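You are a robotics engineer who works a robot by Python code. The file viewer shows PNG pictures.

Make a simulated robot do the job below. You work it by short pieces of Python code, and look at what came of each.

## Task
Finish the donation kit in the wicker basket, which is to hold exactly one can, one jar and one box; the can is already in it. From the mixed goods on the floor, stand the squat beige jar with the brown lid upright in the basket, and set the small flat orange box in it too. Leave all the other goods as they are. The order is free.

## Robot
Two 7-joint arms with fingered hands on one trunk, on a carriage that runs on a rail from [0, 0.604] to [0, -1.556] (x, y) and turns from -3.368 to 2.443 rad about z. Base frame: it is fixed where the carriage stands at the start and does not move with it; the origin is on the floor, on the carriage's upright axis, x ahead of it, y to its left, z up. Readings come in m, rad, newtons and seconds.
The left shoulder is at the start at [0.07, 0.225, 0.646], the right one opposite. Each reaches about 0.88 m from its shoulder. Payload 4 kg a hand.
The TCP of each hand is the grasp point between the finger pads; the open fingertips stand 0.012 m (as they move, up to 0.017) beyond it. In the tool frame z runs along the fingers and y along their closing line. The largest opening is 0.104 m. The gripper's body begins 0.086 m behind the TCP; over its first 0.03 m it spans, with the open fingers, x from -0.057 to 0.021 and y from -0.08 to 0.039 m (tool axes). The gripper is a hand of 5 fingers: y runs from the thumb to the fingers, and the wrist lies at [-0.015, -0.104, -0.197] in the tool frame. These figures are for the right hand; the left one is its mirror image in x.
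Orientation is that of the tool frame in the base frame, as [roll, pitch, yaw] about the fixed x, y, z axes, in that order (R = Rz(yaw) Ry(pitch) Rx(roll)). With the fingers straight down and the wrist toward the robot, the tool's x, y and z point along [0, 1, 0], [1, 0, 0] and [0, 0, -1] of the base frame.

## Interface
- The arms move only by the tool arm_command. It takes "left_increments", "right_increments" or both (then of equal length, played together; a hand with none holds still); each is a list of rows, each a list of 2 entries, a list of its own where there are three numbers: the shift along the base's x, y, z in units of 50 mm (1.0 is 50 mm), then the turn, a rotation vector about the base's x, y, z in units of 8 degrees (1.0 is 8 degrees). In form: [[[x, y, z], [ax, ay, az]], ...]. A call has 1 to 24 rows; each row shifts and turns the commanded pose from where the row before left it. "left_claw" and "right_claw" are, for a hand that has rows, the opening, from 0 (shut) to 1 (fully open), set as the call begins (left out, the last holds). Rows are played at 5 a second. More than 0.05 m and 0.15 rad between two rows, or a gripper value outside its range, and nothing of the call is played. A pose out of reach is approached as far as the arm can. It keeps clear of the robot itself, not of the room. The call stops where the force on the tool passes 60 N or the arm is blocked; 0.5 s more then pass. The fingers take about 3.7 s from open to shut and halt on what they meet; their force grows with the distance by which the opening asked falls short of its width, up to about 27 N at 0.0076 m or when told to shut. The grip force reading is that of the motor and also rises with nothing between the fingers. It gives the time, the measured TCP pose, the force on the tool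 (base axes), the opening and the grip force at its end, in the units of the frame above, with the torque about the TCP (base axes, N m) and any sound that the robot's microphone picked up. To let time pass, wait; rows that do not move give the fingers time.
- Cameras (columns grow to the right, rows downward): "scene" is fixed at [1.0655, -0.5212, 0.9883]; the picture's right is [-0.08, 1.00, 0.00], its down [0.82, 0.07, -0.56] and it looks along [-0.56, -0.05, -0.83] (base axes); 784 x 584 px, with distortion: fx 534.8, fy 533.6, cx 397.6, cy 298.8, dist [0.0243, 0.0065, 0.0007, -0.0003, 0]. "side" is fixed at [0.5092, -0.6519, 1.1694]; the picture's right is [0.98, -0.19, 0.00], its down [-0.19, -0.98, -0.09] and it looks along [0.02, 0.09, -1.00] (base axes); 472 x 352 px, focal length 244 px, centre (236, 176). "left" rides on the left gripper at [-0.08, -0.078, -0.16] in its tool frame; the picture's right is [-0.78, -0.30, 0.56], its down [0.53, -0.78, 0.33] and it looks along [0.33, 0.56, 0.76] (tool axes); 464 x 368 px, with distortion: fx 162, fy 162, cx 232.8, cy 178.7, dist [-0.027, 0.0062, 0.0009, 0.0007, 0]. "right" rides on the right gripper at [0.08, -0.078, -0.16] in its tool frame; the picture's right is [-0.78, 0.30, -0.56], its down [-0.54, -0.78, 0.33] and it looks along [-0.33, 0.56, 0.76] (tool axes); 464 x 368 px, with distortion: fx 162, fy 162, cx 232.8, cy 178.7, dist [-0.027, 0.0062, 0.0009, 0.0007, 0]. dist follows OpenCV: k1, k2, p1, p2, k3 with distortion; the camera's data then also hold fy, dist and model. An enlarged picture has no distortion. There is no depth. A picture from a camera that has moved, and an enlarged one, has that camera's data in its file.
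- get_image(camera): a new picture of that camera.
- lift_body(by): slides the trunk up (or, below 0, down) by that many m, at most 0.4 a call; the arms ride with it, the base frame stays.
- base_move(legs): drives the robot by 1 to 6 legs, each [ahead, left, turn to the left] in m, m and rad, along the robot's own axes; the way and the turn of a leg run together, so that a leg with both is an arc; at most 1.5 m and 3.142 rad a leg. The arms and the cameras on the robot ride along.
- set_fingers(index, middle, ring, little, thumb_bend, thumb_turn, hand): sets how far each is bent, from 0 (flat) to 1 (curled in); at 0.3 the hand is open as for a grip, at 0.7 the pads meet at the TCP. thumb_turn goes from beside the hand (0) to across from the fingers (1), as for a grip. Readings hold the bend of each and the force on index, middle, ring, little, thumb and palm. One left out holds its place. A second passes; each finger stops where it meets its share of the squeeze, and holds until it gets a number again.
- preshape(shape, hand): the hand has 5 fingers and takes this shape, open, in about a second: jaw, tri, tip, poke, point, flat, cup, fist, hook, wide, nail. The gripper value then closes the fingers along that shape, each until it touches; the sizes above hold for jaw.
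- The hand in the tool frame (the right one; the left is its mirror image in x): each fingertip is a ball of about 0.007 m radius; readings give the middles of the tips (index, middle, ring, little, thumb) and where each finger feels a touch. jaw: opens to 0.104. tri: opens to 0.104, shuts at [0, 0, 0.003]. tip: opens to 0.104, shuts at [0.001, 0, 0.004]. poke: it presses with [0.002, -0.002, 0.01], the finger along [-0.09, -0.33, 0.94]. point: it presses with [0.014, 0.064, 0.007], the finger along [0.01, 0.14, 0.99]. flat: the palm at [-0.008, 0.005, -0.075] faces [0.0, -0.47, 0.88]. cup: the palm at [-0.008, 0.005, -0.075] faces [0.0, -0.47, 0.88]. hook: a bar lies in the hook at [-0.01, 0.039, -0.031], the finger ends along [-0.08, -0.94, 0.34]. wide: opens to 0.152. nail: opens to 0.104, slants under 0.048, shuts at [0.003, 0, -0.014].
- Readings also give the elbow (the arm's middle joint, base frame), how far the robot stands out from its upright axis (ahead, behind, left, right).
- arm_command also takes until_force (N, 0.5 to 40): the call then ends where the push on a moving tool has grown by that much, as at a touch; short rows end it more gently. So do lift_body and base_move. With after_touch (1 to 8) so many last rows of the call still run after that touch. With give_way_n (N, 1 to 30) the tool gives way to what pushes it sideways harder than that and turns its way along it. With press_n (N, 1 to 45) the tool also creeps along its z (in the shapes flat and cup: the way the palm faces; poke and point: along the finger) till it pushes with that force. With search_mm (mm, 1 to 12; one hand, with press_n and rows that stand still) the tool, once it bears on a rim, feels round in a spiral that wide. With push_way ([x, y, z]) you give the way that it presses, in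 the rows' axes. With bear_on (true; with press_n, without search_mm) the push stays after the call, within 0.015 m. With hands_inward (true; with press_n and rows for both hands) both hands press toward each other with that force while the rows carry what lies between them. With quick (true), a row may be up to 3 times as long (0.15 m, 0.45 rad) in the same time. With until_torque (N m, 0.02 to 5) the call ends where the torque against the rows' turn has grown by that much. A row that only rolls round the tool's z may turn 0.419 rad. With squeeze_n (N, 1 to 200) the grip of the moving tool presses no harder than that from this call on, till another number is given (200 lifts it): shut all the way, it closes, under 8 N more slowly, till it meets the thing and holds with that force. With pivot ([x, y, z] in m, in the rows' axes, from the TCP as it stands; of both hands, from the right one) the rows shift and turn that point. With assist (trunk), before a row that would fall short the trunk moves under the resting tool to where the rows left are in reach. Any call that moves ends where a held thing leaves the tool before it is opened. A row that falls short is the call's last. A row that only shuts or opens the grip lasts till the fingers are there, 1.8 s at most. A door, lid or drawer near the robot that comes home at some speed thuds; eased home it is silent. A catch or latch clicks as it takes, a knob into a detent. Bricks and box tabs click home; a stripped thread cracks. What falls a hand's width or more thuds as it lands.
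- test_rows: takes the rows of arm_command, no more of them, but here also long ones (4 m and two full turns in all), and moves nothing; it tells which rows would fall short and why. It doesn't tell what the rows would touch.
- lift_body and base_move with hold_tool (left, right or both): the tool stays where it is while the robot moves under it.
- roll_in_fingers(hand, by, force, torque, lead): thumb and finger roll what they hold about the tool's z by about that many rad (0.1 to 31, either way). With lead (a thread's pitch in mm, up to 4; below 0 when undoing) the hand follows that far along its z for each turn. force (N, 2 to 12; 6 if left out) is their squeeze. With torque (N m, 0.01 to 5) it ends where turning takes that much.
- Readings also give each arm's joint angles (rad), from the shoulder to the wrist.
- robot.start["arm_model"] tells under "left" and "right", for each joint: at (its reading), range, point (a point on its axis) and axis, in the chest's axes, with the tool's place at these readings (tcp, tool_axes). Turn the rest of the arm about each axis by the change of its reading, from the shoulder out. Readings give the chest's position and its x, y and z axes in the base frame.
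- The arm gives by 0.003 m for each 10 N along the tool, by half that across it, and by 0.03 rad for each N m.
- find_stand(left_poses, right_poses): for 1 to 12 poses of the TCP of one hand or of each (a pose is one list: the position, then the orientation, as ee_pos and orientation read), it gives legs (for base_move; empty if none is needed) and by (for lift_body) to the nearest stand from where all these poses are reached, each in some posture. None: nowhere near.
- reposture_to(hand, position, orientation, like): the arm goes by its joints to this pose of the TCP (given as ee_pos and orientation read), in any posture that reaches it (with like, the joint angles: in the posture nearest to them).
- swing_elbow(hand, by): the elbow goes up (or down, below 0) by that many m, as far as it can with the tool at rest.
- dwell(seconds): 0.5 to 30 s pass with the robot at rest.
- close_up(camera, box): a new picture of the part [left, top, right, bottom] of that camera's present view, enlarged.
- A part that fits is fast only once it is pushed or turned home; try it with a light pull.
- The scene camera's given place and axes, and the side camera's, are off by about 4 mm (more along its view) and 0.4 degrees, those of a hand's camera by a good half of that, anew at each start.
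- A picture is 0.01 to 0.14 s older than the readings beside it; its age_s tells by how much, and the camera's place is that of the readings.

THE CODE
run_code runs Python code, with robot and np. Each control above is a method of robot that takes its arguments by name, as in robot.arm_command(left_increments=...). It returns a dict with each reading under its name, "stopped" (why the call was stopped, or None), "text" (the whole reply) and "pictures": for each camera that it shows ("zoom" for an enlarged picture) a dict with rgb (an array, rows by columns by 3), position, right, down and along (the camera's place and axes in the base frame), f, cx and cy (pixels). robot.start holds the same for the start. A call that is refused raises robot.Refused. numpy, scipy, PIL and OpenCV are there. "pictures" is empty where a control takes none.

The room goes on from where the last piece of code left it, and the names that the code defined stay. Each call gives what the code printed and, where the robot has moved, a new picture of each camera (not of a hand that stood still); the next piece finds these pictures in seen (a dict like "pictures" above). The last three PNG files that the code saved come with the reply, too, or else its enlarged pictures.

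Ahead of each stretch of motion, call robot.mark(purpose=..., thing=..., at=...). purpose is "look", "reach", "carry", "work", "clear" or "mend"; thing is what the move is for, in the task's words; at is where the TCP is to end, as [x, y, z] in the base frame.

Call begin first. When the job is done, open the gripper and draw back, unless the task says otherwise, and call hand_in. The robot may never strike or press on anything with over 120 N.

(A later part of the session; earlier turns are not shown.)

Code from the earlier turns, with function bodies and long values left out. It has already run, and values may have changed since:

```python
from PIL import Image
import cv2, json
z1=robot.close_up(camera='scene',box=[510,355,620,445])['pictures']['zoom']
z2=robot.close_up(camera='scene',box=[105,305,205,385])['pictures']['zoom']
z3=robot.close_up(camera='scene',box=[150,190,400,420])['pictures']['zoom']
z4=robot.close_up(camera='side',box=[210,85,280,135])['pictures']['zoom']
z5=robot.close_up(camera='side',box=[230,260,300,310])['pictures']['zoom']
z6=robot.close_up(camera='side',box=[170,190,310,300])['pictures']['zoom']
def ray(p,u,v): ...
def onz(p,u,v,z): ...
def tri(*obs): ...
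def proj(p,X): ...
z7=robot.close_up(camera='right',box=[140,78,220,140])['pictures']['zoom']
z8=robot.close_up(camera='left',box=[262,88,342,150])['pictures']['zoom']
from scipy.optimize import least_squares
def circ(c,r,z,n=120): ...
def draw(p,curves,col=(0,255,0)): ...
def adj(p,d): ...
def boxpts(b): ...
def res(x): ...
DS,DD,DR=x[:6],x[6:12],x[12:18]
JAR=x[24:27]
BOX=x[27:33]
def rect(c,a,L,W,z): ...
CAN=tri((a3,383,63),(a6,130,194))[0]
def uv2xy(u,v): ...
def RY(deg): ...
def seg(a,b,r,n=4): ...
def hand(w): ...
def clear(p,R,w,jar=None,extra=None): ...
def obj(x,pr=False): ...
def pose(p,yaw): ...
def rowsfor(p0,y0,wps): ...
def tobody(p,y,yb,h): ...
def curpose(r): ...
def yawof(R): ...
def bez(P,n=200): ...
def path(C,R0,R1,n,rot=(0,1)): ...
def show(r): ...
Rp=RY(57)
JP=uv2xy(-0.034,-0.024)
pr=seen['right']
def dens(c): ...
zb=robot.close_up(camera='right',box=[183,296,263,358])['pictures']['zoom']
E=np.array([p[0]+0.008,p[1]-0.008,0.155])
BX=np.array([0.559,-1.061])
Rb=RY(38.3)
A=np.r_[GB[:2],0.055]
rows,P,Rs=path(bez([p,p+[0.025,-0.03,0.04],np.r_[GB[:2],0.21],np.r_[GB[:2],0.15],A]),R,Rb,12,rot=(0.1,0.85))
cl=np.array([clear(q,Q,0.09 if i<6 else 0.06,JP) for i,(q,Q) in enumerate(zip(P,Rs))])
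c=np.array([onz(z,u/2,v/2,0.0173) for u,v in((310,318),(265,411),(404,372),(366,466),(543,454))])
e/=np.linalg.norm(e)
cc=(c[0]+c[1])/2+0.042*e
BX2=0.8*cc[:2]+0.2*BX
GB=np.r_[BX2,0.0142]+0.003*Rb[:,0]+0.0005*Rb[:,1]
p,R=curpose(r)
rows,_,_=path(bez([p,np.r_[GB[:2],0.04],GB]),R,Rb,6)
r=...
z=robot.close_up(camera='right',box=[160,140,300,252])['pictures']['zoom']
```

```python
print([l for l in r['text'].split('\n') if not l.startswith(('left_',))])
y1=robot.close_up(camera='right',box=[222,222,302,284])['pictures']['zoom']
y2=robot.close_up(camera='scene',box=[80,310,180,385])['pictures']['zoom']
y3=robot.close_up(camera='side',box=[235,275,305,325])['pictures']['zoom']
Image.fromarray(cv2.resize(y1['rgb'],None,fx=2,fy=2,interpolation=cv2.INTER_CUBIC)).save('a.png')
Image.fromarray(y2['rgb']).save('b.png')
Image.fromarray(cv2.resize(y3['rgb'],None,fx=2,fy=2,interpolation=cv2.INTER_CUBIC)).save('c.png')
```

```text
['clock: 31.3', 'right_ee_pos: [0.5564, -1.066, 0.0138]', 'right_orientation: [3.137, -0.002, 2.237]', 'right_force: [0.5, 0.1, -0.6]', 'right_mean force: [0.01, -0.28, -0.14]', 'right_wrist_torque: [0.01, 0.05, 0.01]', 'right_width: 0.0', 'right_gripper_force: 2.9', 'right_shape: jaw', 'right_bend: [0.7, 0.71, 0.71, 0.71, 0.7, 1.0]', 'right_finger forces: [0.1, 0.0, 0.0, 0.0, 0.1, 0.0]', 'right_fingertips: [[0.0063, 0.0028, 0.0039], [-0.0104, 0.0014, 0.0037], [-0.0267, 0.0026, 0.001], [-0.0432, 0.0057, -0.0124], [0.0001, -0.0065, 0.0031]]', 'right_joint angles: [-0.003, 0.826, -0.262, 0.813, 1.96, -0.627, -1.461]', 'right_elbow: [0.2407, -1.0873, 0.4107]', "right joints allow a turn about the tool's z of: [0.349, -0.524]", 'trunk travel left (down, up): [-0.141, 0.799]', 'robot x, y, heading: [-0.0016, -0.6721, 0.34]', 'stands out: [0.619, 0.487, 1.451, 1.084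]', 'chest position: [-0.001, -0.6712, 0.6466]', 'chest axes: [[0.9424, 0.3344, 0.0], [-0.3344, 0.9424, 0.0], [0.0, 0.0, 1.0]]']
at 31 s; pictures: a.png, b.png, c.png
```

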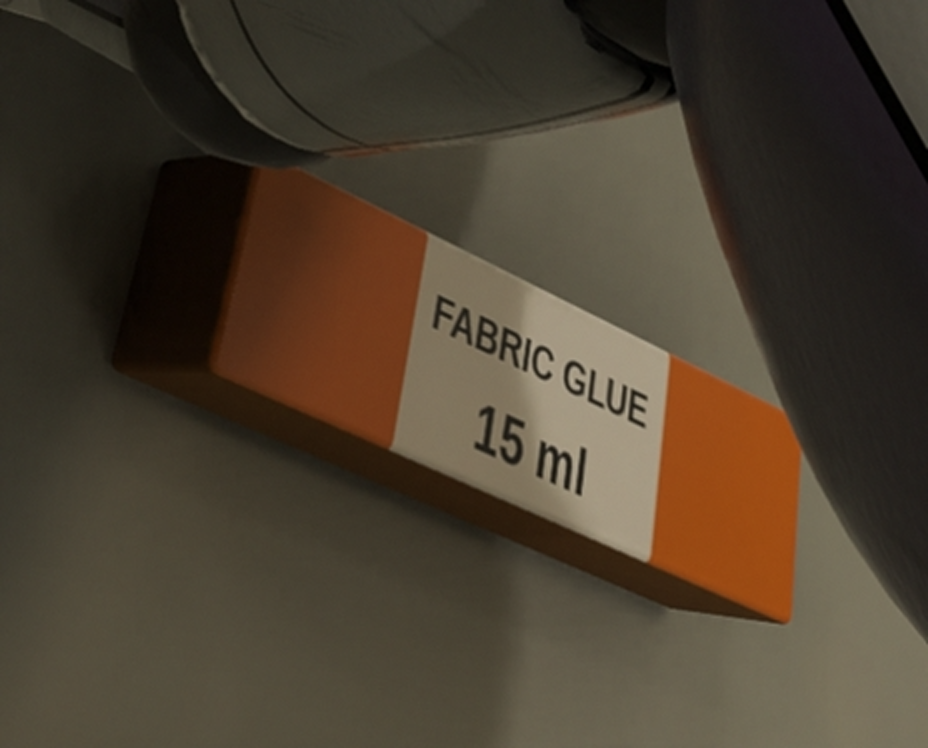

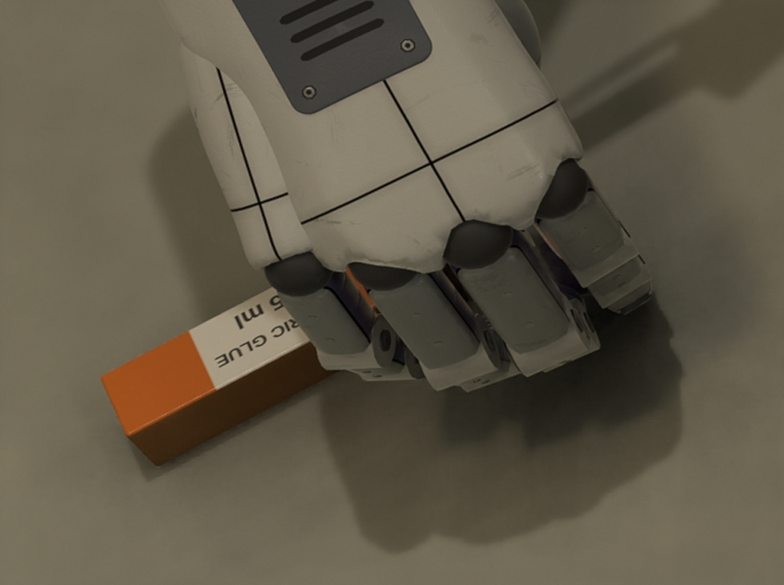

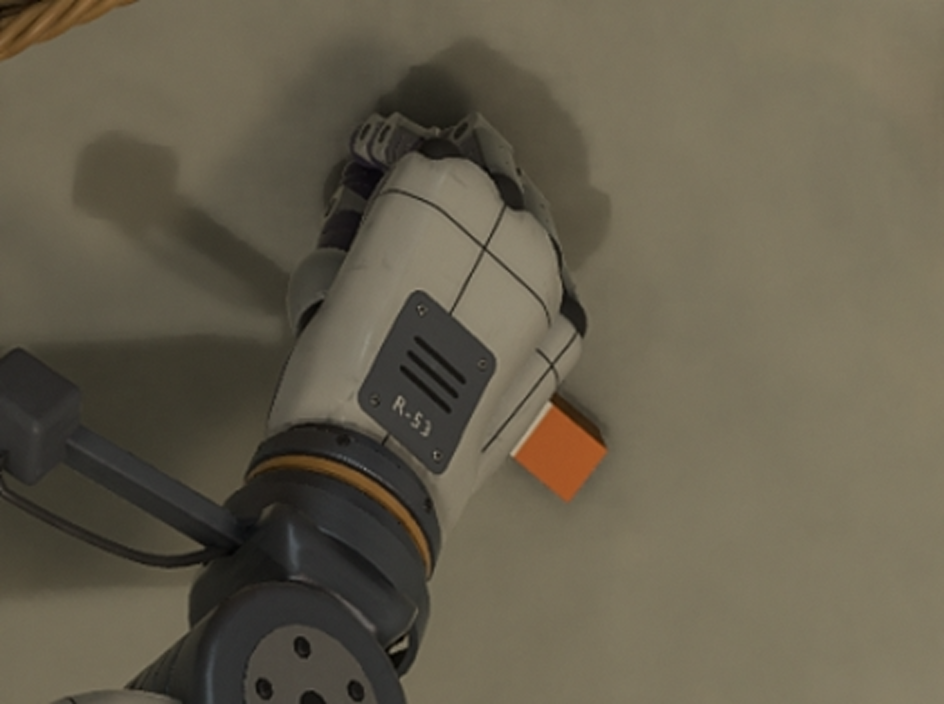

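```python
def lab(p,pts,zz=0.0173):
    c=np.array([onz(p,u,v,zz) for u,v in pts]);return c
def sides(c): return [round(float(np.linalg.norm(c[i]-c[(i+1)%len(c)])),5) for i in range(len(c))]
print('scene label',sides(lab(adj(z2,DS),[(462,300),(331,367),(307,311),(437,247)])))
print('zb label',sides(lab(zb,np.array([(445,244),(583,375),(520,519),(373,386)])/2)))
c=lab(y1,np.array([(428,233),(669,353),(650,561),(392,449)])/2);print('y1 label',sides(c),c,c.mean(0),np.degrees(np.arctan2(*(c[1]+c[2]-c[0]-c[3])[1::-1])))
print('y1 edge',lab(y1,np.array([(212,370),(790,624)])/2),sides(lab(y1,np.array([(212,370),(790,624)])/2)),lab(y1,np.array([(111,367),(668,608)])/2,0))
print('scene',lab(adj(y2,DS),[(102,376),(127,434),(190,331),(215,389)]),lab(adj(y2,DS),[(158,465)],0))
print('side',lab(adj(y3,DD),np.array([(570,503),(607,452)])/2))
p,R=curpose(r);print('box in tool',R.T@(c.mean(0)-p))
print('tips in pic',proj(z,p+np.array(r['right_fingertips'])@R.T))
```

```text
scene label [0.03813, 0.02129, 0.0379, 0.02073]
zb label [0.03715, 0.021, 0.03738, 0.0213]
y1 label [0.03652, 0.0208, 0.03661, 0.02087] [[ 0.571  -1.1174  0.0173]
 [ 0.5947 -1.1452  0.0173]
 [ 0.579  -1.1589  0.0173]
 [ 0.5552 -1.1311  0.0173]] [ 0.575  -1.1381  0.0173] -49.43246129818103
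y1 edge [[ 0.5404 -1.1137  0.0173]
 [ 0.5933 -1.1758  0.0173]] [0.08158, 0.08158] [[ 0.5405 -1.1138  0.    ]
 [ 0.5934 -1.1761  0.    ]]
scene [[ 0.5993 -1.1793  0.0173]
 [ 0.6153 -1.1661  0.0173]
 [ 0.5845 -1.1615  0.0173]
 [ 0.6007 -1.1484  0.0173]] [[ 0.6154 -1.1659  0.    ]]
side [[ 0.6004 -1.1799  0.0173]
 [ 0.6159 -1.1662  0.0173]]
box in tool [-0.0682 -0.03   -0.0038]
tips in pic [[216.1959 210.2909]
 [250.9241 235.1985]
 [289.0706 251.2554]
 [346.5889 258.4239]
 [222.7161 240.8357]]
at 31 s; pictures: none, as the robot has not moved
```

```python
def adjc(p,d):
    M=np.stack([p['right'],p['down'],p['along']],1);return adj(p,np.r_[M@d[:3],M@d[3:]])
tipI=(p+np.array(r['right_fingertips'])@R.T)[0];zt=z
def labpts(b,LL):
    bb=list(b);bb[3]=LL;return boxpts(bb)
def res2(x):
    ds,dd,dr,dl=x[:6],x[6:12],x[12:18],x[18:24];J=x[24:27];b1=x[27:33];b2=np.r_[x[33:36],x[30:33]];LL=x[36];C=x[37:40];rr=[]
    B,B2,L1,L2=boxpts(b1),boxpts(b2),labpts(b1,LL),labpts(b2,LL)
    sg=np.array([.004,.004,.006,.006,.006,.006])
    rr+=list(ds/sg)+list(dd/sg)+list(dr/sg/.6)+list(dl/sg/.6)
    def o(p,d,X,uv,s=1.5): rr.extend((proj(adjc(p,d),X)[0]-np.array(uv))/s)
    o(z1,ds,J,(423.5,232));o(z4,dd,J,(225,151.5));o(z7,dr,J,(272,123),2.5);o(z8,dl,J,(206,145),2.5);rr.append((J[2]-0.0755)/0.0015)
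    for k,a,b in [((-1,-1,1),(517,208),(173,155)),((-1,1,1),(542,261),(194,134)),((1,1,1),(250,406),(289,218)),((1,-1,1),(226,352),(269,241))]:
        o(z2,ds,B[k],a);o(z5,dd,B[k],b)
    o(z2,ds,B[(-1,1,0)],(562,291));o(z2,ds,B[(1,1,0)],(274,435));o(z5,dd,B[(-1,1,0)],(191,124))
    K=((-1,1,1),(1,1,1),(1,-1,1),(-1,-1,1))
    for k,a,b,c in zip(K,[(462,300),(331,367),(307,311),(437,247)],np.array([(445,244),(583,375),(520,519),(373,386)])/2,np.array([(428,233),(669,353),(650,561),(392,449)])/2):
        o(z2,ds,L1[k],a);o(zb,dr,L1[k],b,3);o(y1,dr,L2[k],c,3)
    for X,a in((B2[(1,-1,1)],(102,376)),(B2[(1,1,1)],(127,434)),(L2[(1,-1,1)],(190,331)),(L2[(1,1,1)],(215,389)),(B2[(1,1,0)],(158,465))): o(y2,ds,X,a)
    o(y3,dd,B2[(1,-1,1)],(285,251.5));o(y3,dd,B2[(1,1,1)],(303.5,226))
    o(zt,dr,tipI,(206,208),3)
    o(z3,ds,C,(383,63));o(z6,dd,C,(130,194));o(pr,dr,C,(84.5,177.5),1.5)
    return np.array(rr)
x0=np.r_[np.zeros(24),JAR,BOX,0.58,-1.14,-0.87,0.038,CAN]
s2=least_squares(res2,x0,x_scale=0.005);x=s2.x;print(s2.cost,x[:24].reshape(4,6),x[24:27],x[27:33],x[33:37],np.degrees(x[35]),x[37:])
DRC=x[12:18];BOX2=np.r_[x[33:36],x[30:33]]
print('first try: box in tool',R.T@(np.r_[x[27:29],0.009]-p))
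Rb=RY(90+np.degrees(x[35]))
print(robot.test_rows(right_increments=rowsfor(p,yawof(R),[(np.r_[BOX2[:2],0.125],yawof(Rb)),(np.r_[BOX2[:2],0.012+0.075],yawof(Rb))]))['text'])
print(robot.test_rows(right_increments=rowsfor(p,yawof(R),[(np.r_[BOX2[:2],0.05],yawof(Rb)),(np.r_[BOX2[:2],0.012],yawof(Rb))]))['text'])
```

```text
9.147546799080649 [[ 0.0019 -0.0012  0.0016  0.0046  0.0002  0.0039]
 [-0.001  -0.0007 -0.0009  0.0028 -0.0001 -0.0033]
 [ 0.0025  0.0001 -0.0021 -0.0035  0.0018 -0.0017]
 [ 0.0015  0.0004 -0.001  -0.0002  0.0016  0.0008]] [ 0.6205 -0.2393  0.0757] [ 0.5616 -1.0659 -0.9049  0.0846  0.0209  0.0173] [ 0.5781 -1.1421 -0.8674  0.038 ] -49.69975123112583 [ 0.3624 -0.8232  0.2216]
first try: box in tool [-0.0031  0.0041  0.0048]
every row is in reach
right fingertips at the last pose, as now bent (base frame): [[0.577, -1.135, 0.083], [0.588, -1.148, 0.083], [0.599, -1.16, 0.086], [0.611, -1.17, 0.1], [0.574, -1.146, 0.084]]
right hand would fall short: row 2 (row 2: the arm is stretched; short by 0.022 m and 0.0 rad; the last pose is in reach with the trunk moved by -0.05 m; with assist the robot looks for a place from which the rows are in reach)
right fingertips at the last pose, as now bent (base frame): [[0.577, -1.135, 0.008], [0.588, -1.148, 0.008], [0.599, -1.16, 0.011], [0.611, -1.17, 0.025], [0.574, -1.146, 0.009]]
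at 31 s; pictures: scene, side
```

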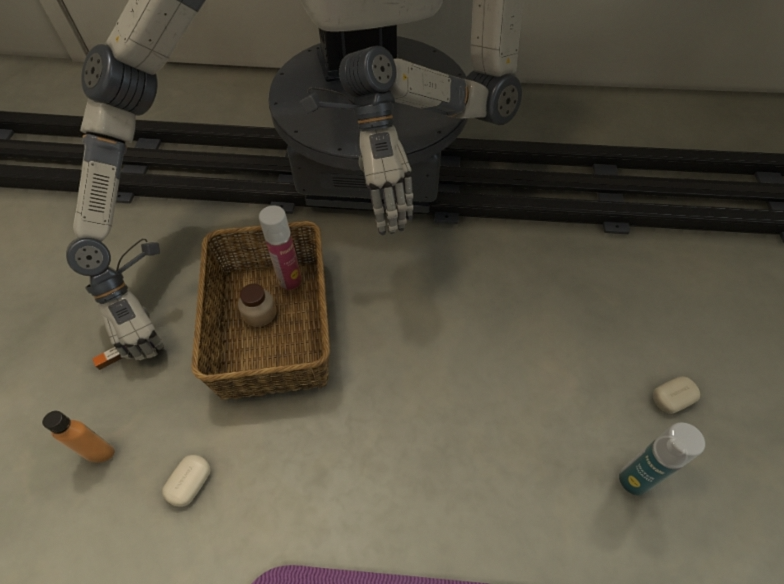

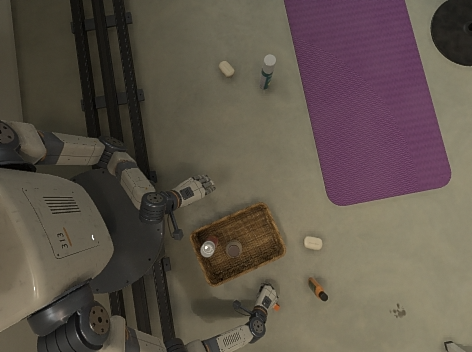

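```python
GB=np.r_[BOX2[:2],0.0135]+0.001*Rb[:,0]
t=robot.test_rows(right_increments=rowsfor(p,yawof(R),[(np.r_[GB[0],GB[1]+0.076,0.055],yawof(Rb)),(np.r_[GB[0],GB[1]+0.076,0.011],yawof(Rb))]))['text'];print(t)
if t.startswith('every'):
    robot.mark(purpose='mend',thing='small flat orange box',at=GB.tolist())
    rows,_,_=path(bez([p,p+[0,0,0.03],np.r_[GB[0],p[1]+0.002,0.058]]),R,Rb,4)
    r=robot.arm_command(right_increments=rows);print(r['stopped'],r['right_ee_pos'])
    r=robot.preshape(shape='tri',hand='right');print(r['stopped'],r['right_width'],r['right_fingertips'])
    h=0.341;r=robot.base_move(legs=[[-0.08*np.sin(h),-0.08*np.cos(h),0]]);show(r)
    z=robot.close_up(camera='right',box=[150,150,290,262])['pictures']['zoom']
    B=boxpts(BOX2);bt=np.array([B[k] for k in((-1,-1,1),(-1,1,1),(1,1,1),(1,-1,1),(-1,-1,1))])
    Image.fromarray(cv2.resize(draw(adjc(z,DRC),[bt,np.array([B[(-1,-1,0)],B[(-1,1,0)]])]),None,fx=2,fy=2)).save('fit.png')
```

```text
every row is in reach
right fingertips at the last pose, as now bent (base frame): [[0.577, -1.058, 0.007], [0.587, -1.072, 0.007], [0.598, -1.083, 0.01], [0.611, -1.093, 0.024], [0.573, -1.069, 0.008]]
None [0.5762, -1.0627, 0.0586]
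None 0.0968 [[0.0086, 0.0508, 0.0046], [-0.009, 0.055, 0.0048], [-0.0247, -0.0089, -0.0511], [-0.0356, -0.0095, -0.058], [0.0002, -0.056, 0.0021]]
stopped None
clock 34.7
left_ee_pos [0.3775, -0.695, 0.2799]
right_ee_pos [0.5767, -1.1441, 0.0579]
right_orientation [3.138, 0.001, 2.266]
right_force [0.1, 0.3, 0.3]
right_wrist_torque [-0.04, -0.01, 0.01]
right_width 0.103
right_gripper_force 0.1
right_shape tri
right_bend [0.33, 0.3, 0.95, 0.96, 0.3, 0.97]
right_finger forces [0.1, 0.0, 0.0, 0.1, 0.1, 0.0]
right_fingertips [[0.0078, 0.0544, 0.0039], [-0.0092, 0.059, 0.0039], [-0.0247, -0.0072, -0.0547], [-0.0354, -0.0078, -0.0616], [-0.0001, -0.0605, 0.0025]]
right_joint angles [-0.009, 0.941, -0.325, 0.949, 1.953, -0.623, -1.319]
right_elbow [0.2475, -1.1901, 0.4406]
robot x, y, heading [0.0017, -0.7528, 0.339]
chest position [-0.001, -0.7515, 0.6456]
at 35 s; pictures: scene, right, left, side, fit.png
```

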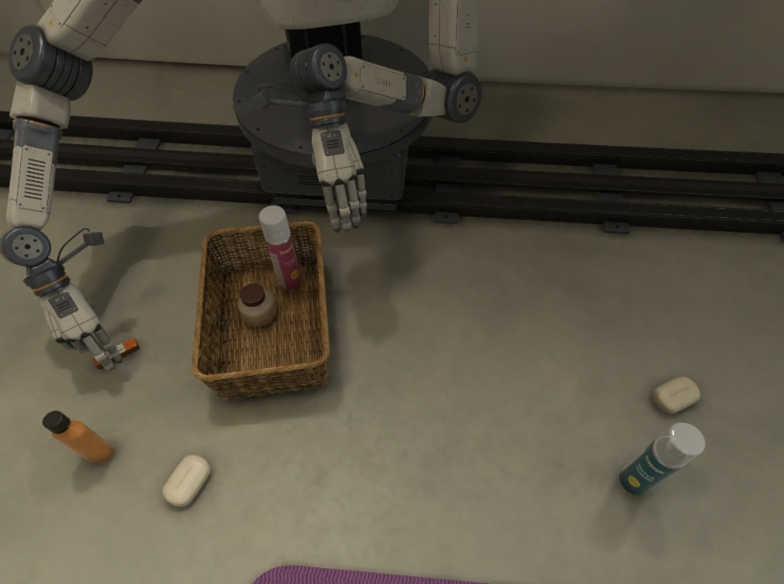

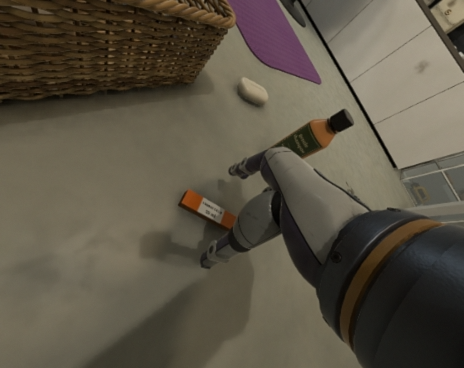

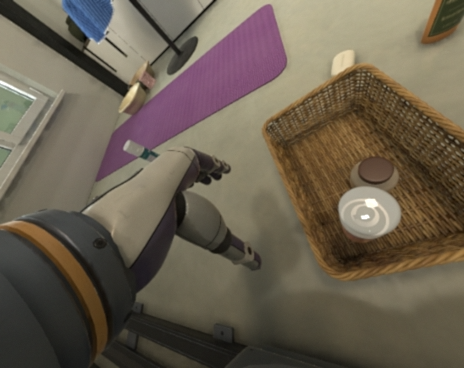

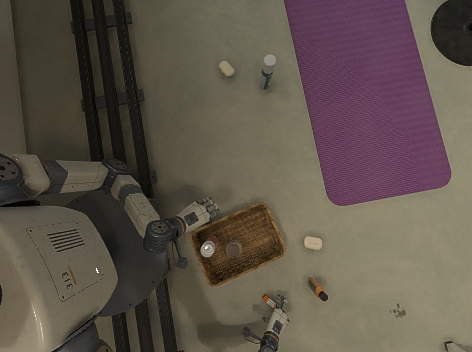

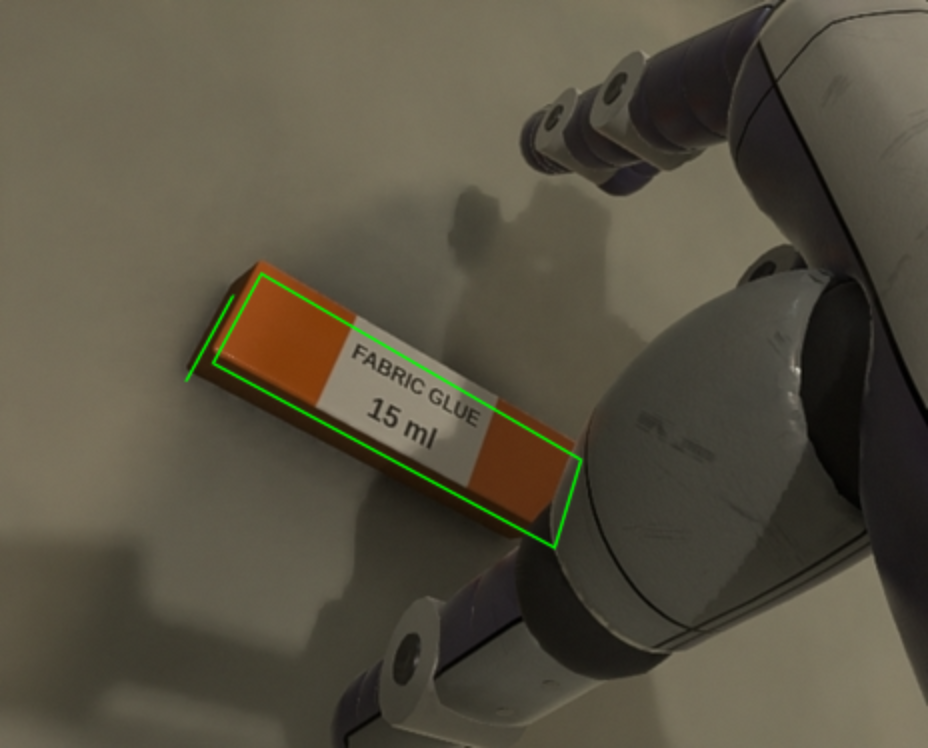

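```python
c=lab(adjc(z,DRC),np.array([(357,316),(498,397),(470,487),(316,406)])/2);print(c.mean(0),sides(c),np.degrees(np.arctan2(*(c[1]+c[2]-c[0]-c[3])[1::-1])))
BX3=0.65*c.mean(0)[:2]+0.35*BOX2[:2];GB=np.r_[BX3,0.0135]+0.0008*Rb[:,1];print(GB)
robot.mark(purpose='mend',thing='small flat orange box',at=GB.tolist())
p,R=curpose(r);rows,_,_=path(bez([p,np.r_[GB[:2],0.04],GB]),R,Rb,8)
r=robot.arm_command(right_increments=rows,right_claw=0.36,squeeze_n=9,until_force=4);show(r)
z=robot.close_up(camera='right',box=[185,170,275,242])['pictures']['zoom']
Image.fromarray(cv2.resize(z['rgb'],None,fx=2,fy=2,interpolation=cv2.INTER_CUBIC)).save('a.png')
y2=robot.close_up(camera='scene',box=[65,315,165,390])['pictures']['zoom'];Image.fromarray(y2['rgb']).save('b.png')
y3=robot.close_up(camera='side',box=[235,275,305,325])['pictures']['zoom'];Image.fromarray(cv2.resize(y3['rgb'],None,fx=2,fy=2,interpolation=cv2.INTER_CUBIC)).save('c.png')
```

```text
[ 0.5793 -1.1395  0.0173] [0.03741, 0.0211, 0.03823, 0.02125] -49.013381901975414
[ 0.5795 -1.1399  0.0135]
stopped None
clock 37.1
left_ee_pos [0.3774, -0.6955, 0.2798]
right_ee_pos [0.5813, -1.1409, 0.0133]
right_orientation [3.139, 0.003, 2.277]
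right_force [-0.6, -0.3, 0.0]
right_wrist_torque [0.01, 0.02, 0.0]
right_width 0.0369
right_gripper_force 0.0
right_shape tri
right_bend [0.56, 0.56, 0.95, 0.96, 0.56, 1.0]
right_finger forces [0.0, 0.0, 0.1, 0.0, 0.1, 0.1]
right_fingertips [[0.0096, 0.0257, 0.0039], [-0.0087, 0.0254, 0.0031], [-0.0246, -0.0071, -0.0548], [-0.0378, -0.0077, -0.0608], [0.0006, -0.0278, 0.0024]]
right_joint angles [0.131, 0.796, -0.305, 0.682, 1.946, -0.693, -1.525]
right_elbow [0.2663, -1.1498, 0.4096]
robot x, y, heading [0.0016, -0.7532, 0.339]
chest position [-0.0009, -0.752, 0.6456]
at 37 s; pictures: scene, right, side, a.png, b.png, c.png
```

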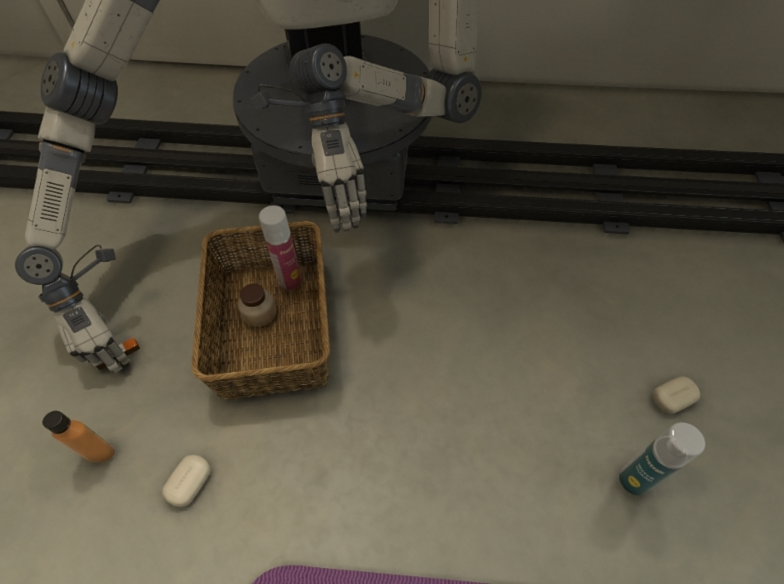

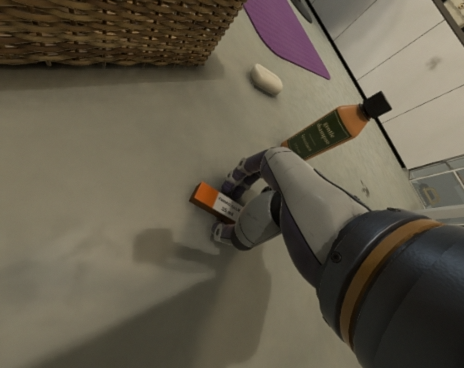

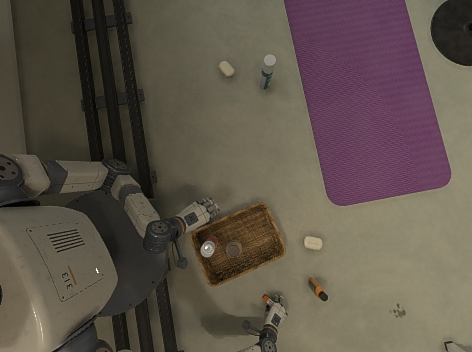

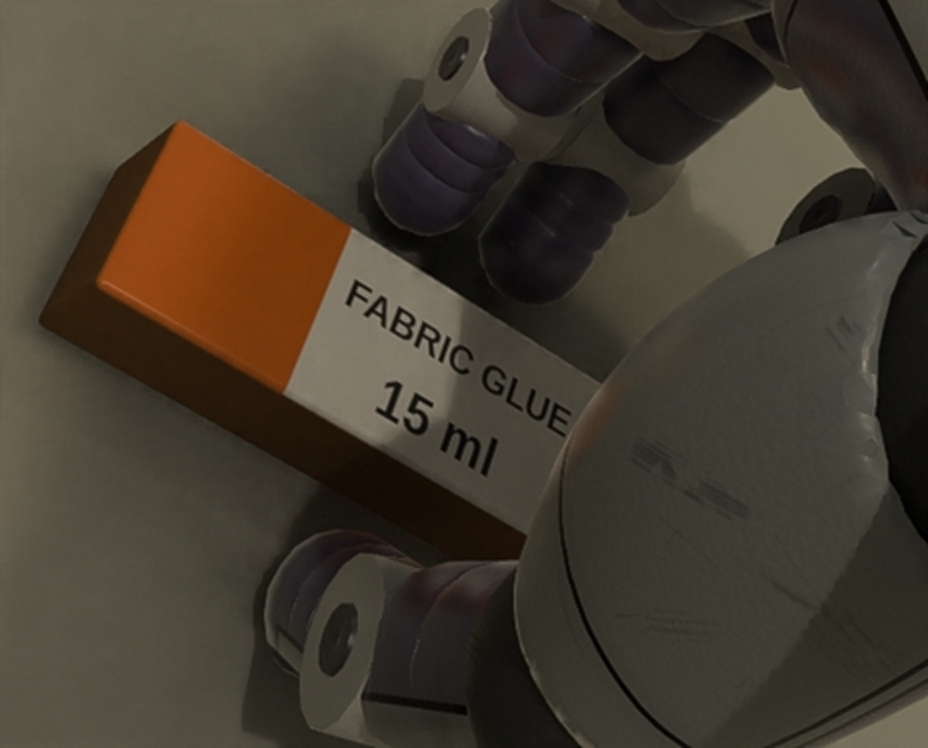

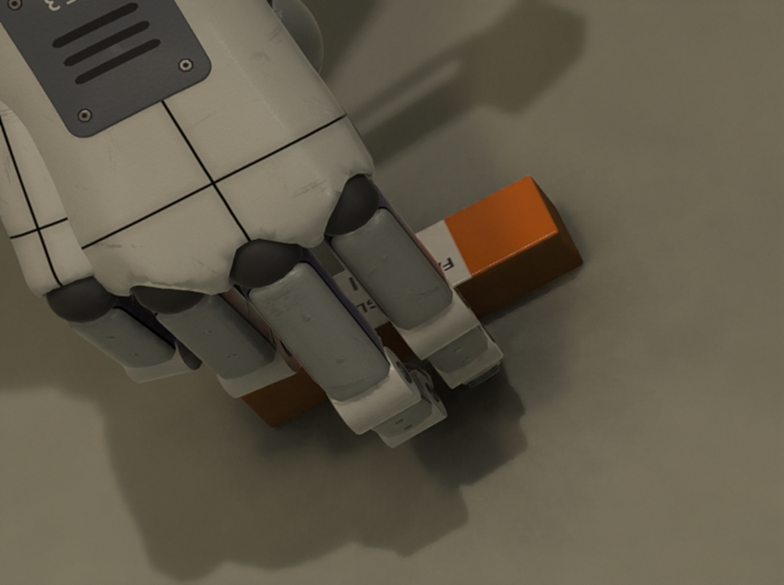

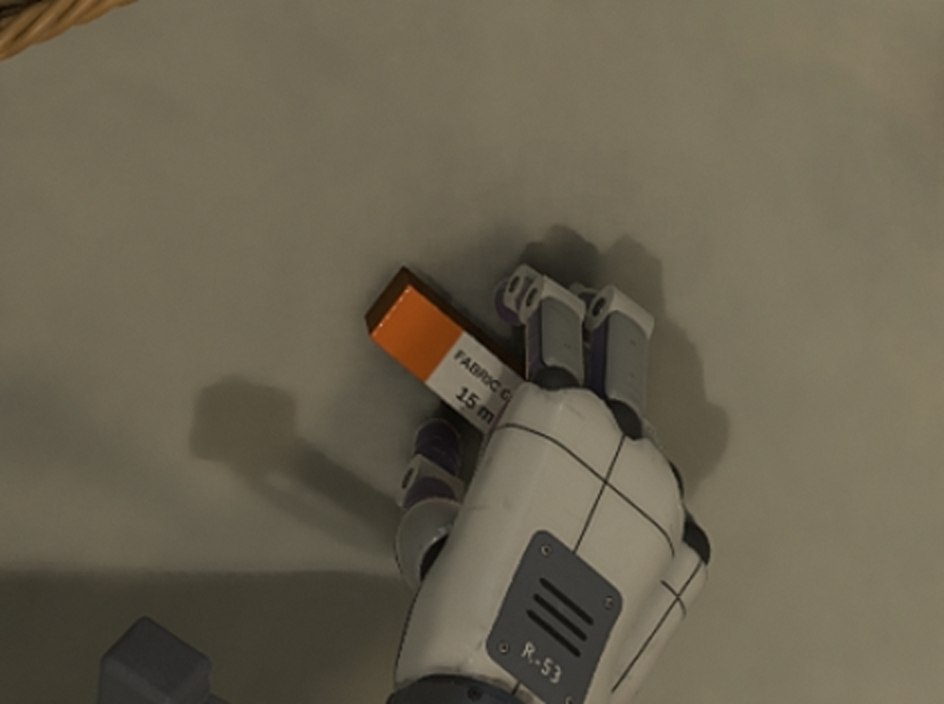

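```python
r=robot.arm_command(right_increments=[[[0,0,0],[0,0,0]]],right_claw=0.12,squeeze_n=5);show(r)
z=robot.close_up(camera='right',box=[185,170,275,242])['pictures']['zoom']
Image.fromarray(cv2.resize(z['rgb'],None,fx=2,fy=2,interpolation=cv2.INTER_CUBIC)).save('a.png')
```

```text
stopped None
clock 38.4
left_ee_pos [0.3774, -0.6954, 0.2798]
right_ee_pos [0.5812, -1.1412, 0.0133]
right_orientation [3.137, -0.001, 2.275]
right_force [-0.8, 0.0, -0.2]
right_mean force [0.13, -0.18, 0.04]
right_wrist_torque [-0.01, -0.01, 0.0]
right_width 0.0191
right_gripper_force 4.7
right_shape tri
right_bend [0.63, 0.63, 0.98, 0.99, 0.62, 1.0]
right_finger forces [1.8, 2.3, 0.1, 0.0, 4.2, 0.0]
right_fingertips [[0.0092, 0.016, 0.0034], [-0.0091, 0.0163, 0.0041], [-0.025, -0.0068, -0.059], [-0.0367, -0.0089, -0.0649], [-0.0002, -0.0171, 0.0032]]
right_touch [[0.0091, 0.0113, 0.0039], [-0.009, 0.0113, 0.0041], None, None, [-0.0002, -0.011, 0.0022]]
right_joint angles [0.129, 0.796, -0.305, 0.682, 1.946, -0.693, -1.525]
right_elbow [0.2664, -1.1479, 0.4096]
robot x, y, heading [0.0016, -0.7532, 0.339]
chest position [-0.001, -0.7519, 0.6456]
at 38 s; pictures: scene, right, side, a.png
```

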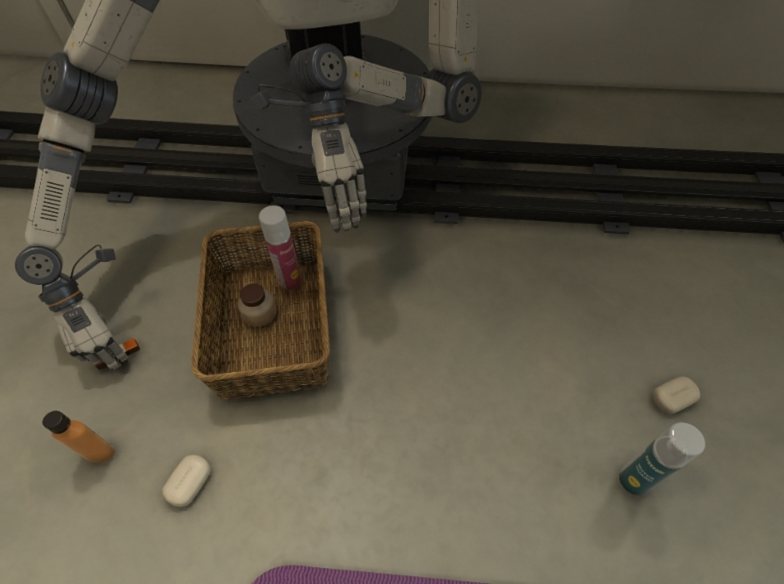

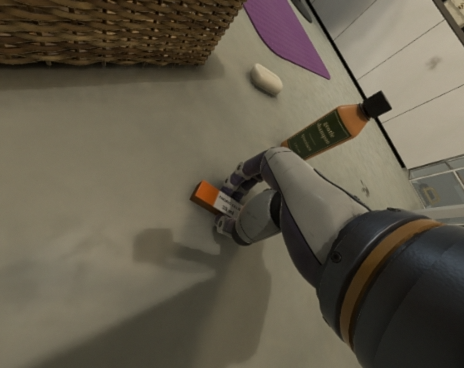

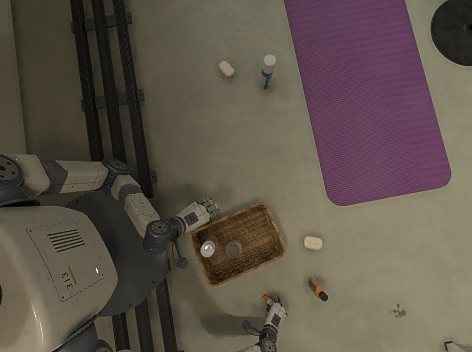

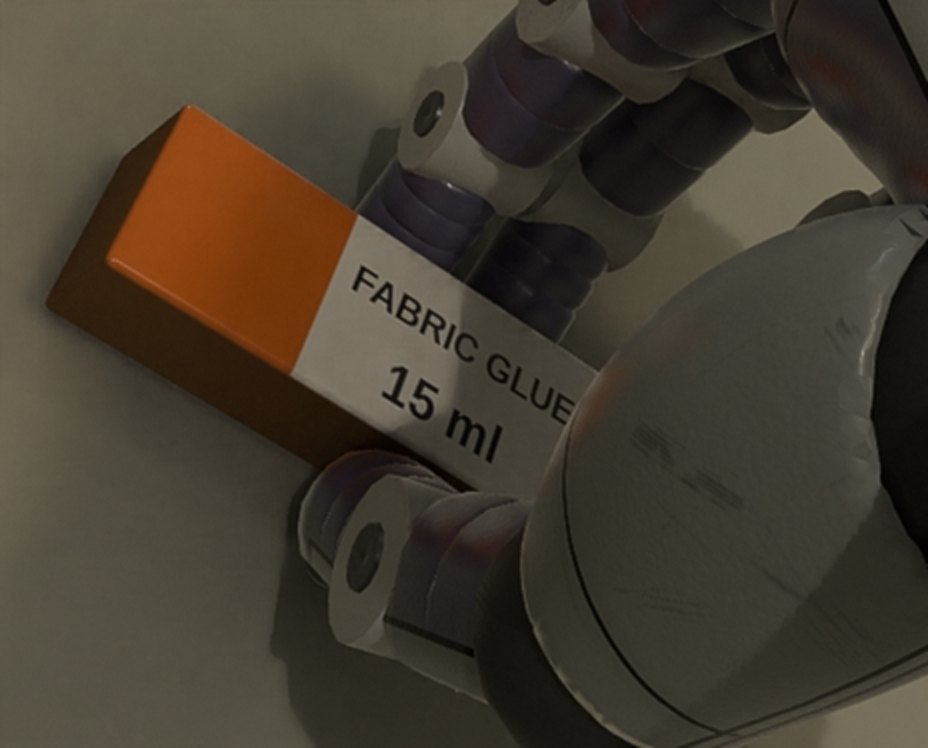

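```python
Rq=RY(24);PB=np.r_[uv2xy(0.078,-0.006),0.022]
boxS=np.array(seg((-0.035,0,0.004),(0.035,0,0.004),0.013))
p,R=curpose(r)
rows,P,Rs=path(bez([p,p+[0,0,0.12],p+[0,0,0.24],np.r_[PB[0],PB[1]-0.06,0.24],np.r_[PB[:2],0.22],np.r_[PB[:2],0.15]]),R,Rq,22,rot=(0.15,0.9))
cl=np.array([clear(q,Q,0.02,JP,boxS) for q,Q in zip(P,Rs)]);print(np.c_[P,cl][::2],cl.min(0),clear(PB,Rq,0.042,JP,boxS))
t=robot.test_rows(right_increments=rows)['text'];print(t)
if cl.min()>0.03 and t.startswith('every'):
    robot.mark(purpose='carry',thing='small flat orange box',at=PB.tolist())
    r=robot.arm_command(right_increments=rows);show(r)
    z=robot.close_up(camera='right',box=[185,170,275,242])['pictures']['zoom']
```

```text
[[ 0.5812 -1.1412  0.0133  0.1461  0.2765  0.2164]
 [ 0.5812 -1.141   0.0375  0.1544  0.2763  0.2162]
 [ 0.5809 -1.1371  0.0858  0.1512  0.2732  0.2134]
 [ 0.5798 -1.1227  0.1319  0.1332  0.2628  0.2086]
 [ 0.5777 -1.094   0.1706  0.1119  0.2452  0.1991]
 [ 0.5748 -1.054   0.1975  0.0904  0.2213  0.1811]
 [ 0.5717 -1.0084  0.2133  0.0758  0.1954  0.1618]
 [ 0.5686 -0.9605  0.22    0.0756  0.1713  0.1459]
 [ 0.5656 -0.9122  0.2183  0.0737  0.151   0.1347]
 [ 0.563  -0.8655  0.2061  0.0693  0.133   0.1262]
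 [ 0.5616 -0.8312  0.1738  0.0665  0.1069  0.102 ]
 [ 0.5615 -0.8272  0.15    0.0535  0.0885  0.0855]] [0.0535 0.0885 0.0855] [0.0169 0.0486 0.0217]
every row is in reach
right fingertips at the last pose, as now bent (base frame): [[0.571, -0.811, 0.146], [0.579, -0.827, 0.146], [0.565, -0.851, 0.21], [0.568, -0.861, 0.215], [0.545, -0.832, 0.147]]
stopped None
clock 43.2
left_ee_pos [0.3774, -0.6955, 0.2798]
right_ee_pos [0.5612, -0.826, 0.1502]
right_orientation [-3.133, 0.001, 1.995]
right_force [-0.2, 0.0, 0.4]
right_wrist_torque [0.02, 0.02, -0.02]
right_width 0.0177
right_gripper_force 5.3
right_shape tri
right_bend [0.63, 0.63, 1.0, 1.0, 0.63, 1.0]
right_finger forces [2.0, 2.6, 0.1, 0.0, 4.6, 0.0]
right_fingertips [[0.0092, 0.016, 0.0034], [-0.008, 0.0159, 0.0035], [-0.0252, -0.0048, -0.0637], [-0.0369, -0.0054, -0.0689], [0.0011, -0.0174, 0.0031]]
right_touch [[0.0087, 0.0111, 0.0044], [-0.0075, 0.0098, 0.004], None, None, [0.0003, -0.0119, 0.0027]]
right_joint angles [0.166, 0.731, -0.6, 1.768, 0.337, -0.934, 0.623]
right_elbow [0.2697, -1.1289, 0.393]
robot x, y, heading [0.0016, -0.7532, 0.339]
chest position [-0.0009, -0.752, 0.6453]
at 43 s; pictures: scene, right, side, 067_zoom.png
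```

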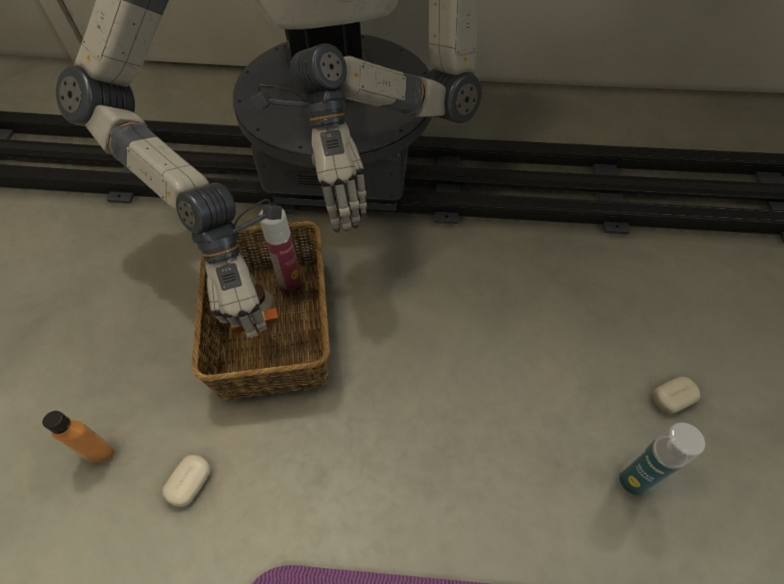

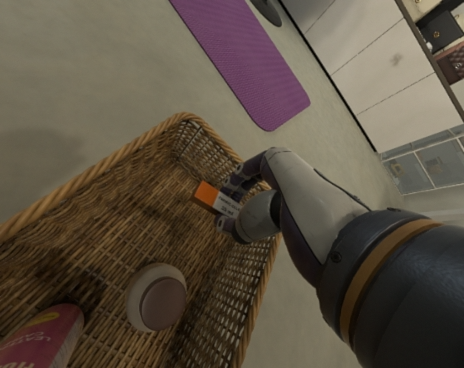

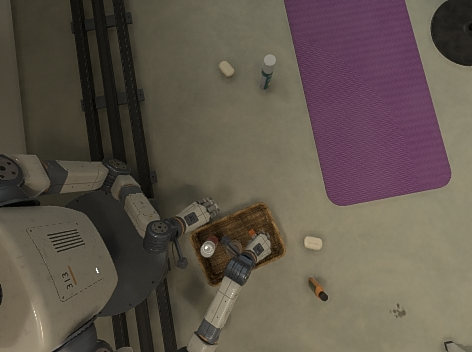

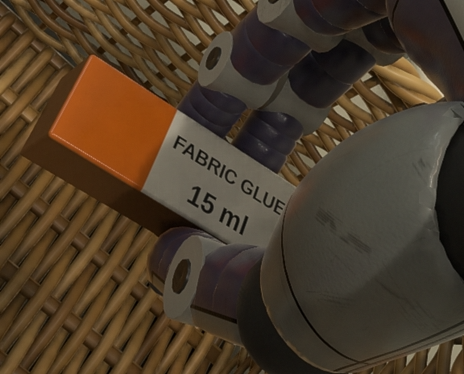

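```python
PB=np.r_[uv2xy(0.075,-0.004),0.022]
p,R=curpose(r);rows,_,_=path(bez([p,np.r_[PB[:2],0.11],np.r_[PB[:2],0.036]]),R,Rq,8)
r=robot.arm_command(right_increments=rows);print(r['stopped'],r['right_ee_pos'],r['right_force'],r['right_finger forces'])
if r['stopped'] is None and np.linalg.norm(r['right_force'])<2.5:
    dz=(0.0195-r['right_ee_pos'][2])/9
    r=robot.arm_command(right_increments=[[[0,0,dz/0.05],[0,0,0]]]*9,until_force=2.0);show(r)
z=robot.close_up(camera='right',box=[175,162,285,250])['pictures']['zoom']
```

```text
None [0.557, -0.8269, 0.0353] [-0.3, -0.2, 0.3] [2.0, 2.5, 0.0, 0.0, 4.7, 0.0]
stopped stopped in row 9 (right hand): the force on the tool changed by as much as was asked; the commanded pose now lies on the row's line, as far along as the tool got
clock 48.0
left_ee_pos [0.3774, -0.6954, 0.2798]
right_ee_pos [0.5578, -0.8251, 0.0209]
right_orientation [3.139, 0.001, 1.99]
right_force [0.5, -0.3, 0.5]
right_wrist_torque [-0.05, 0.01, 0.0]
right_width 0.0186
right_gripper_force 5.0
right_shape tri
right_bend [0.63, 0.63, 1.0, 1.0, 0.63, 1.0]
right_finger forces [2.0, 2.6, 0.1, 0.0, 4.5, 0.0]
right_fingertips [[0.0087, 0.0168, 0.0044], [-0.0083, 0.016, 0.004], [-0.0252, -0.0048, -0.0637], [-0.0369, -0.0054, -0.0689], [0.0011, -0.0174, 0.0031]]
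right_touch [[0.0087, 0.0113, 0.0041], [-0.0091, 0.01, 0.0045], None, None, [-0.0004, -0.0117, 0.0034]]
right_joint angles [0.147, 0.539, -0.644, 1.346, 0.183, -0.606, 0.6]
right_elbow [0.2518, -1.0735, 0.3509]
robot x, y, heading [0.0016, -0.7532, 0.339]
chest position [-0.001, -0.7519, 0.6453]
at 48 s; pictures: scene, right, side, 071_zoom.png
```

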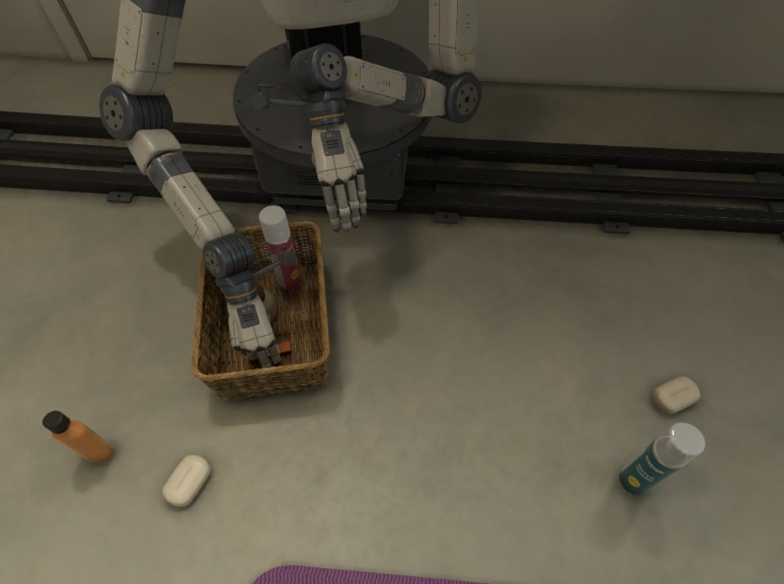

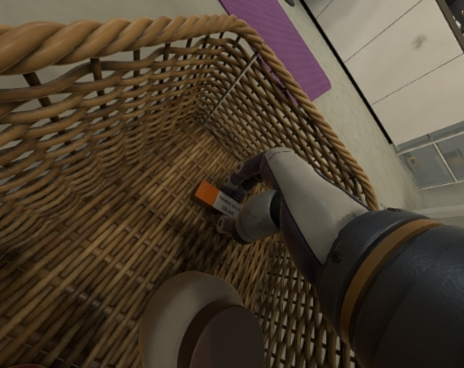

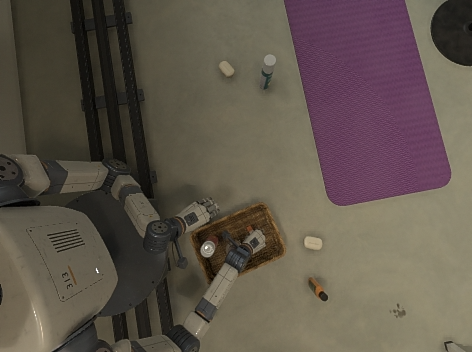

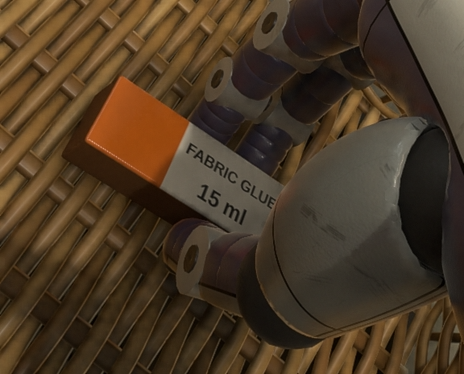

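```python
E=np.array([0.54,-0.97,0.31])
robot.mark(purpose='clear',thing='small flat orange box',at=E.tolist())
r=robot.arm_command(right_increments=[[[0,0,0],[0,0,0]]],right_claw=0.36);print(r['stopped'],r['right_width'],r['right_finger forces'])
if r['right_width']>0.03:
    p,R=curpose(r);M=np.r_[p[:2],0.17]
    C=np.vstack([bez([p,M]),bez([M,M+[0,0,0.11],E])[1:]])
    rows,P,Rs=path(C,R,Rq,15);k=int(np.argmax(P[:,2]>0.15))
    t=robot.test_rows(right_increments=rows)['text'];print(t,k)
    r=robot.arm_command(right_increments=rows[:k]);print(r['stopped'],r['right_ee_pos'])
    if r['stopped'] is None:
        r=robot.arm_command(right_increments=rows[k:],right_claw=1.0);show(r)
f1=robot.close_up(camera='scene',box=[150,190,400,420])['pictures']['zoom']
f2=robot.close_up(camera='side',box=[170,190,310,300])['pictures']['zoom']
f3=robot.close_up(camera='left',box=[250,60,464,240])['pictures']['zoom']
```

```text
None 0.0373 [0.0, 0.0, 0.0, 0.0, 0.0, 0.0]
every row is in reach
right fingertips at the last pose, as now bent (base frame): [[0.559, -0.952, 0.307], [0.567, -0.968, 0.307], [0.542, -0.997, 0.367], [0.547, -1.008, 0.374], [0.515, -0.981, 0.308]] 6
None [0.5565, -0.8262, 0.1646]
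stopped None
clock 53.5
left_ee_pos [0.3774, -0.6953, 0.2796]
right_ee_pos [0.5405, -0.97, 0.3112]
right_orientation [3.139, -0.001, 1.99]
right_force [0.4, -0.7, -0.8]
right_wrist_torque [0.02, -0.01, -0.04]
right_width 0.1041
right_gripper_force 0.0
right_shape tri
right_bend [0.3, 0.3, 0.95, 0.96, 0.3, 0.97]
right_finger forces [0.1, 0.1, 0.0, 0.0, 0.1, 0.0]
right_fingertips [[0.0091, 0.0592, 0.002], [-0.009, 0.0596, 0.0036], [-0.0248, -0.0071, -0.0547], [-0.0361, -0.0077, -0.0619], [0.0007, -0.0593, 0.0017]]
right_joint angles [-0.475, 1.436, 0.075, 2.147, 0.808, -0.77, 0.737]
right_elbow [0.2505, -1.2599, 0.5999]
robot x, y, heading [0.0016, -0.7532, 0.339]
chest position [0.0008, -0.7524, 0.644]
at 54 s; pictures: scene, right, side, 077_zoom.png, 078_zoom.png, 079_zoom.png
```

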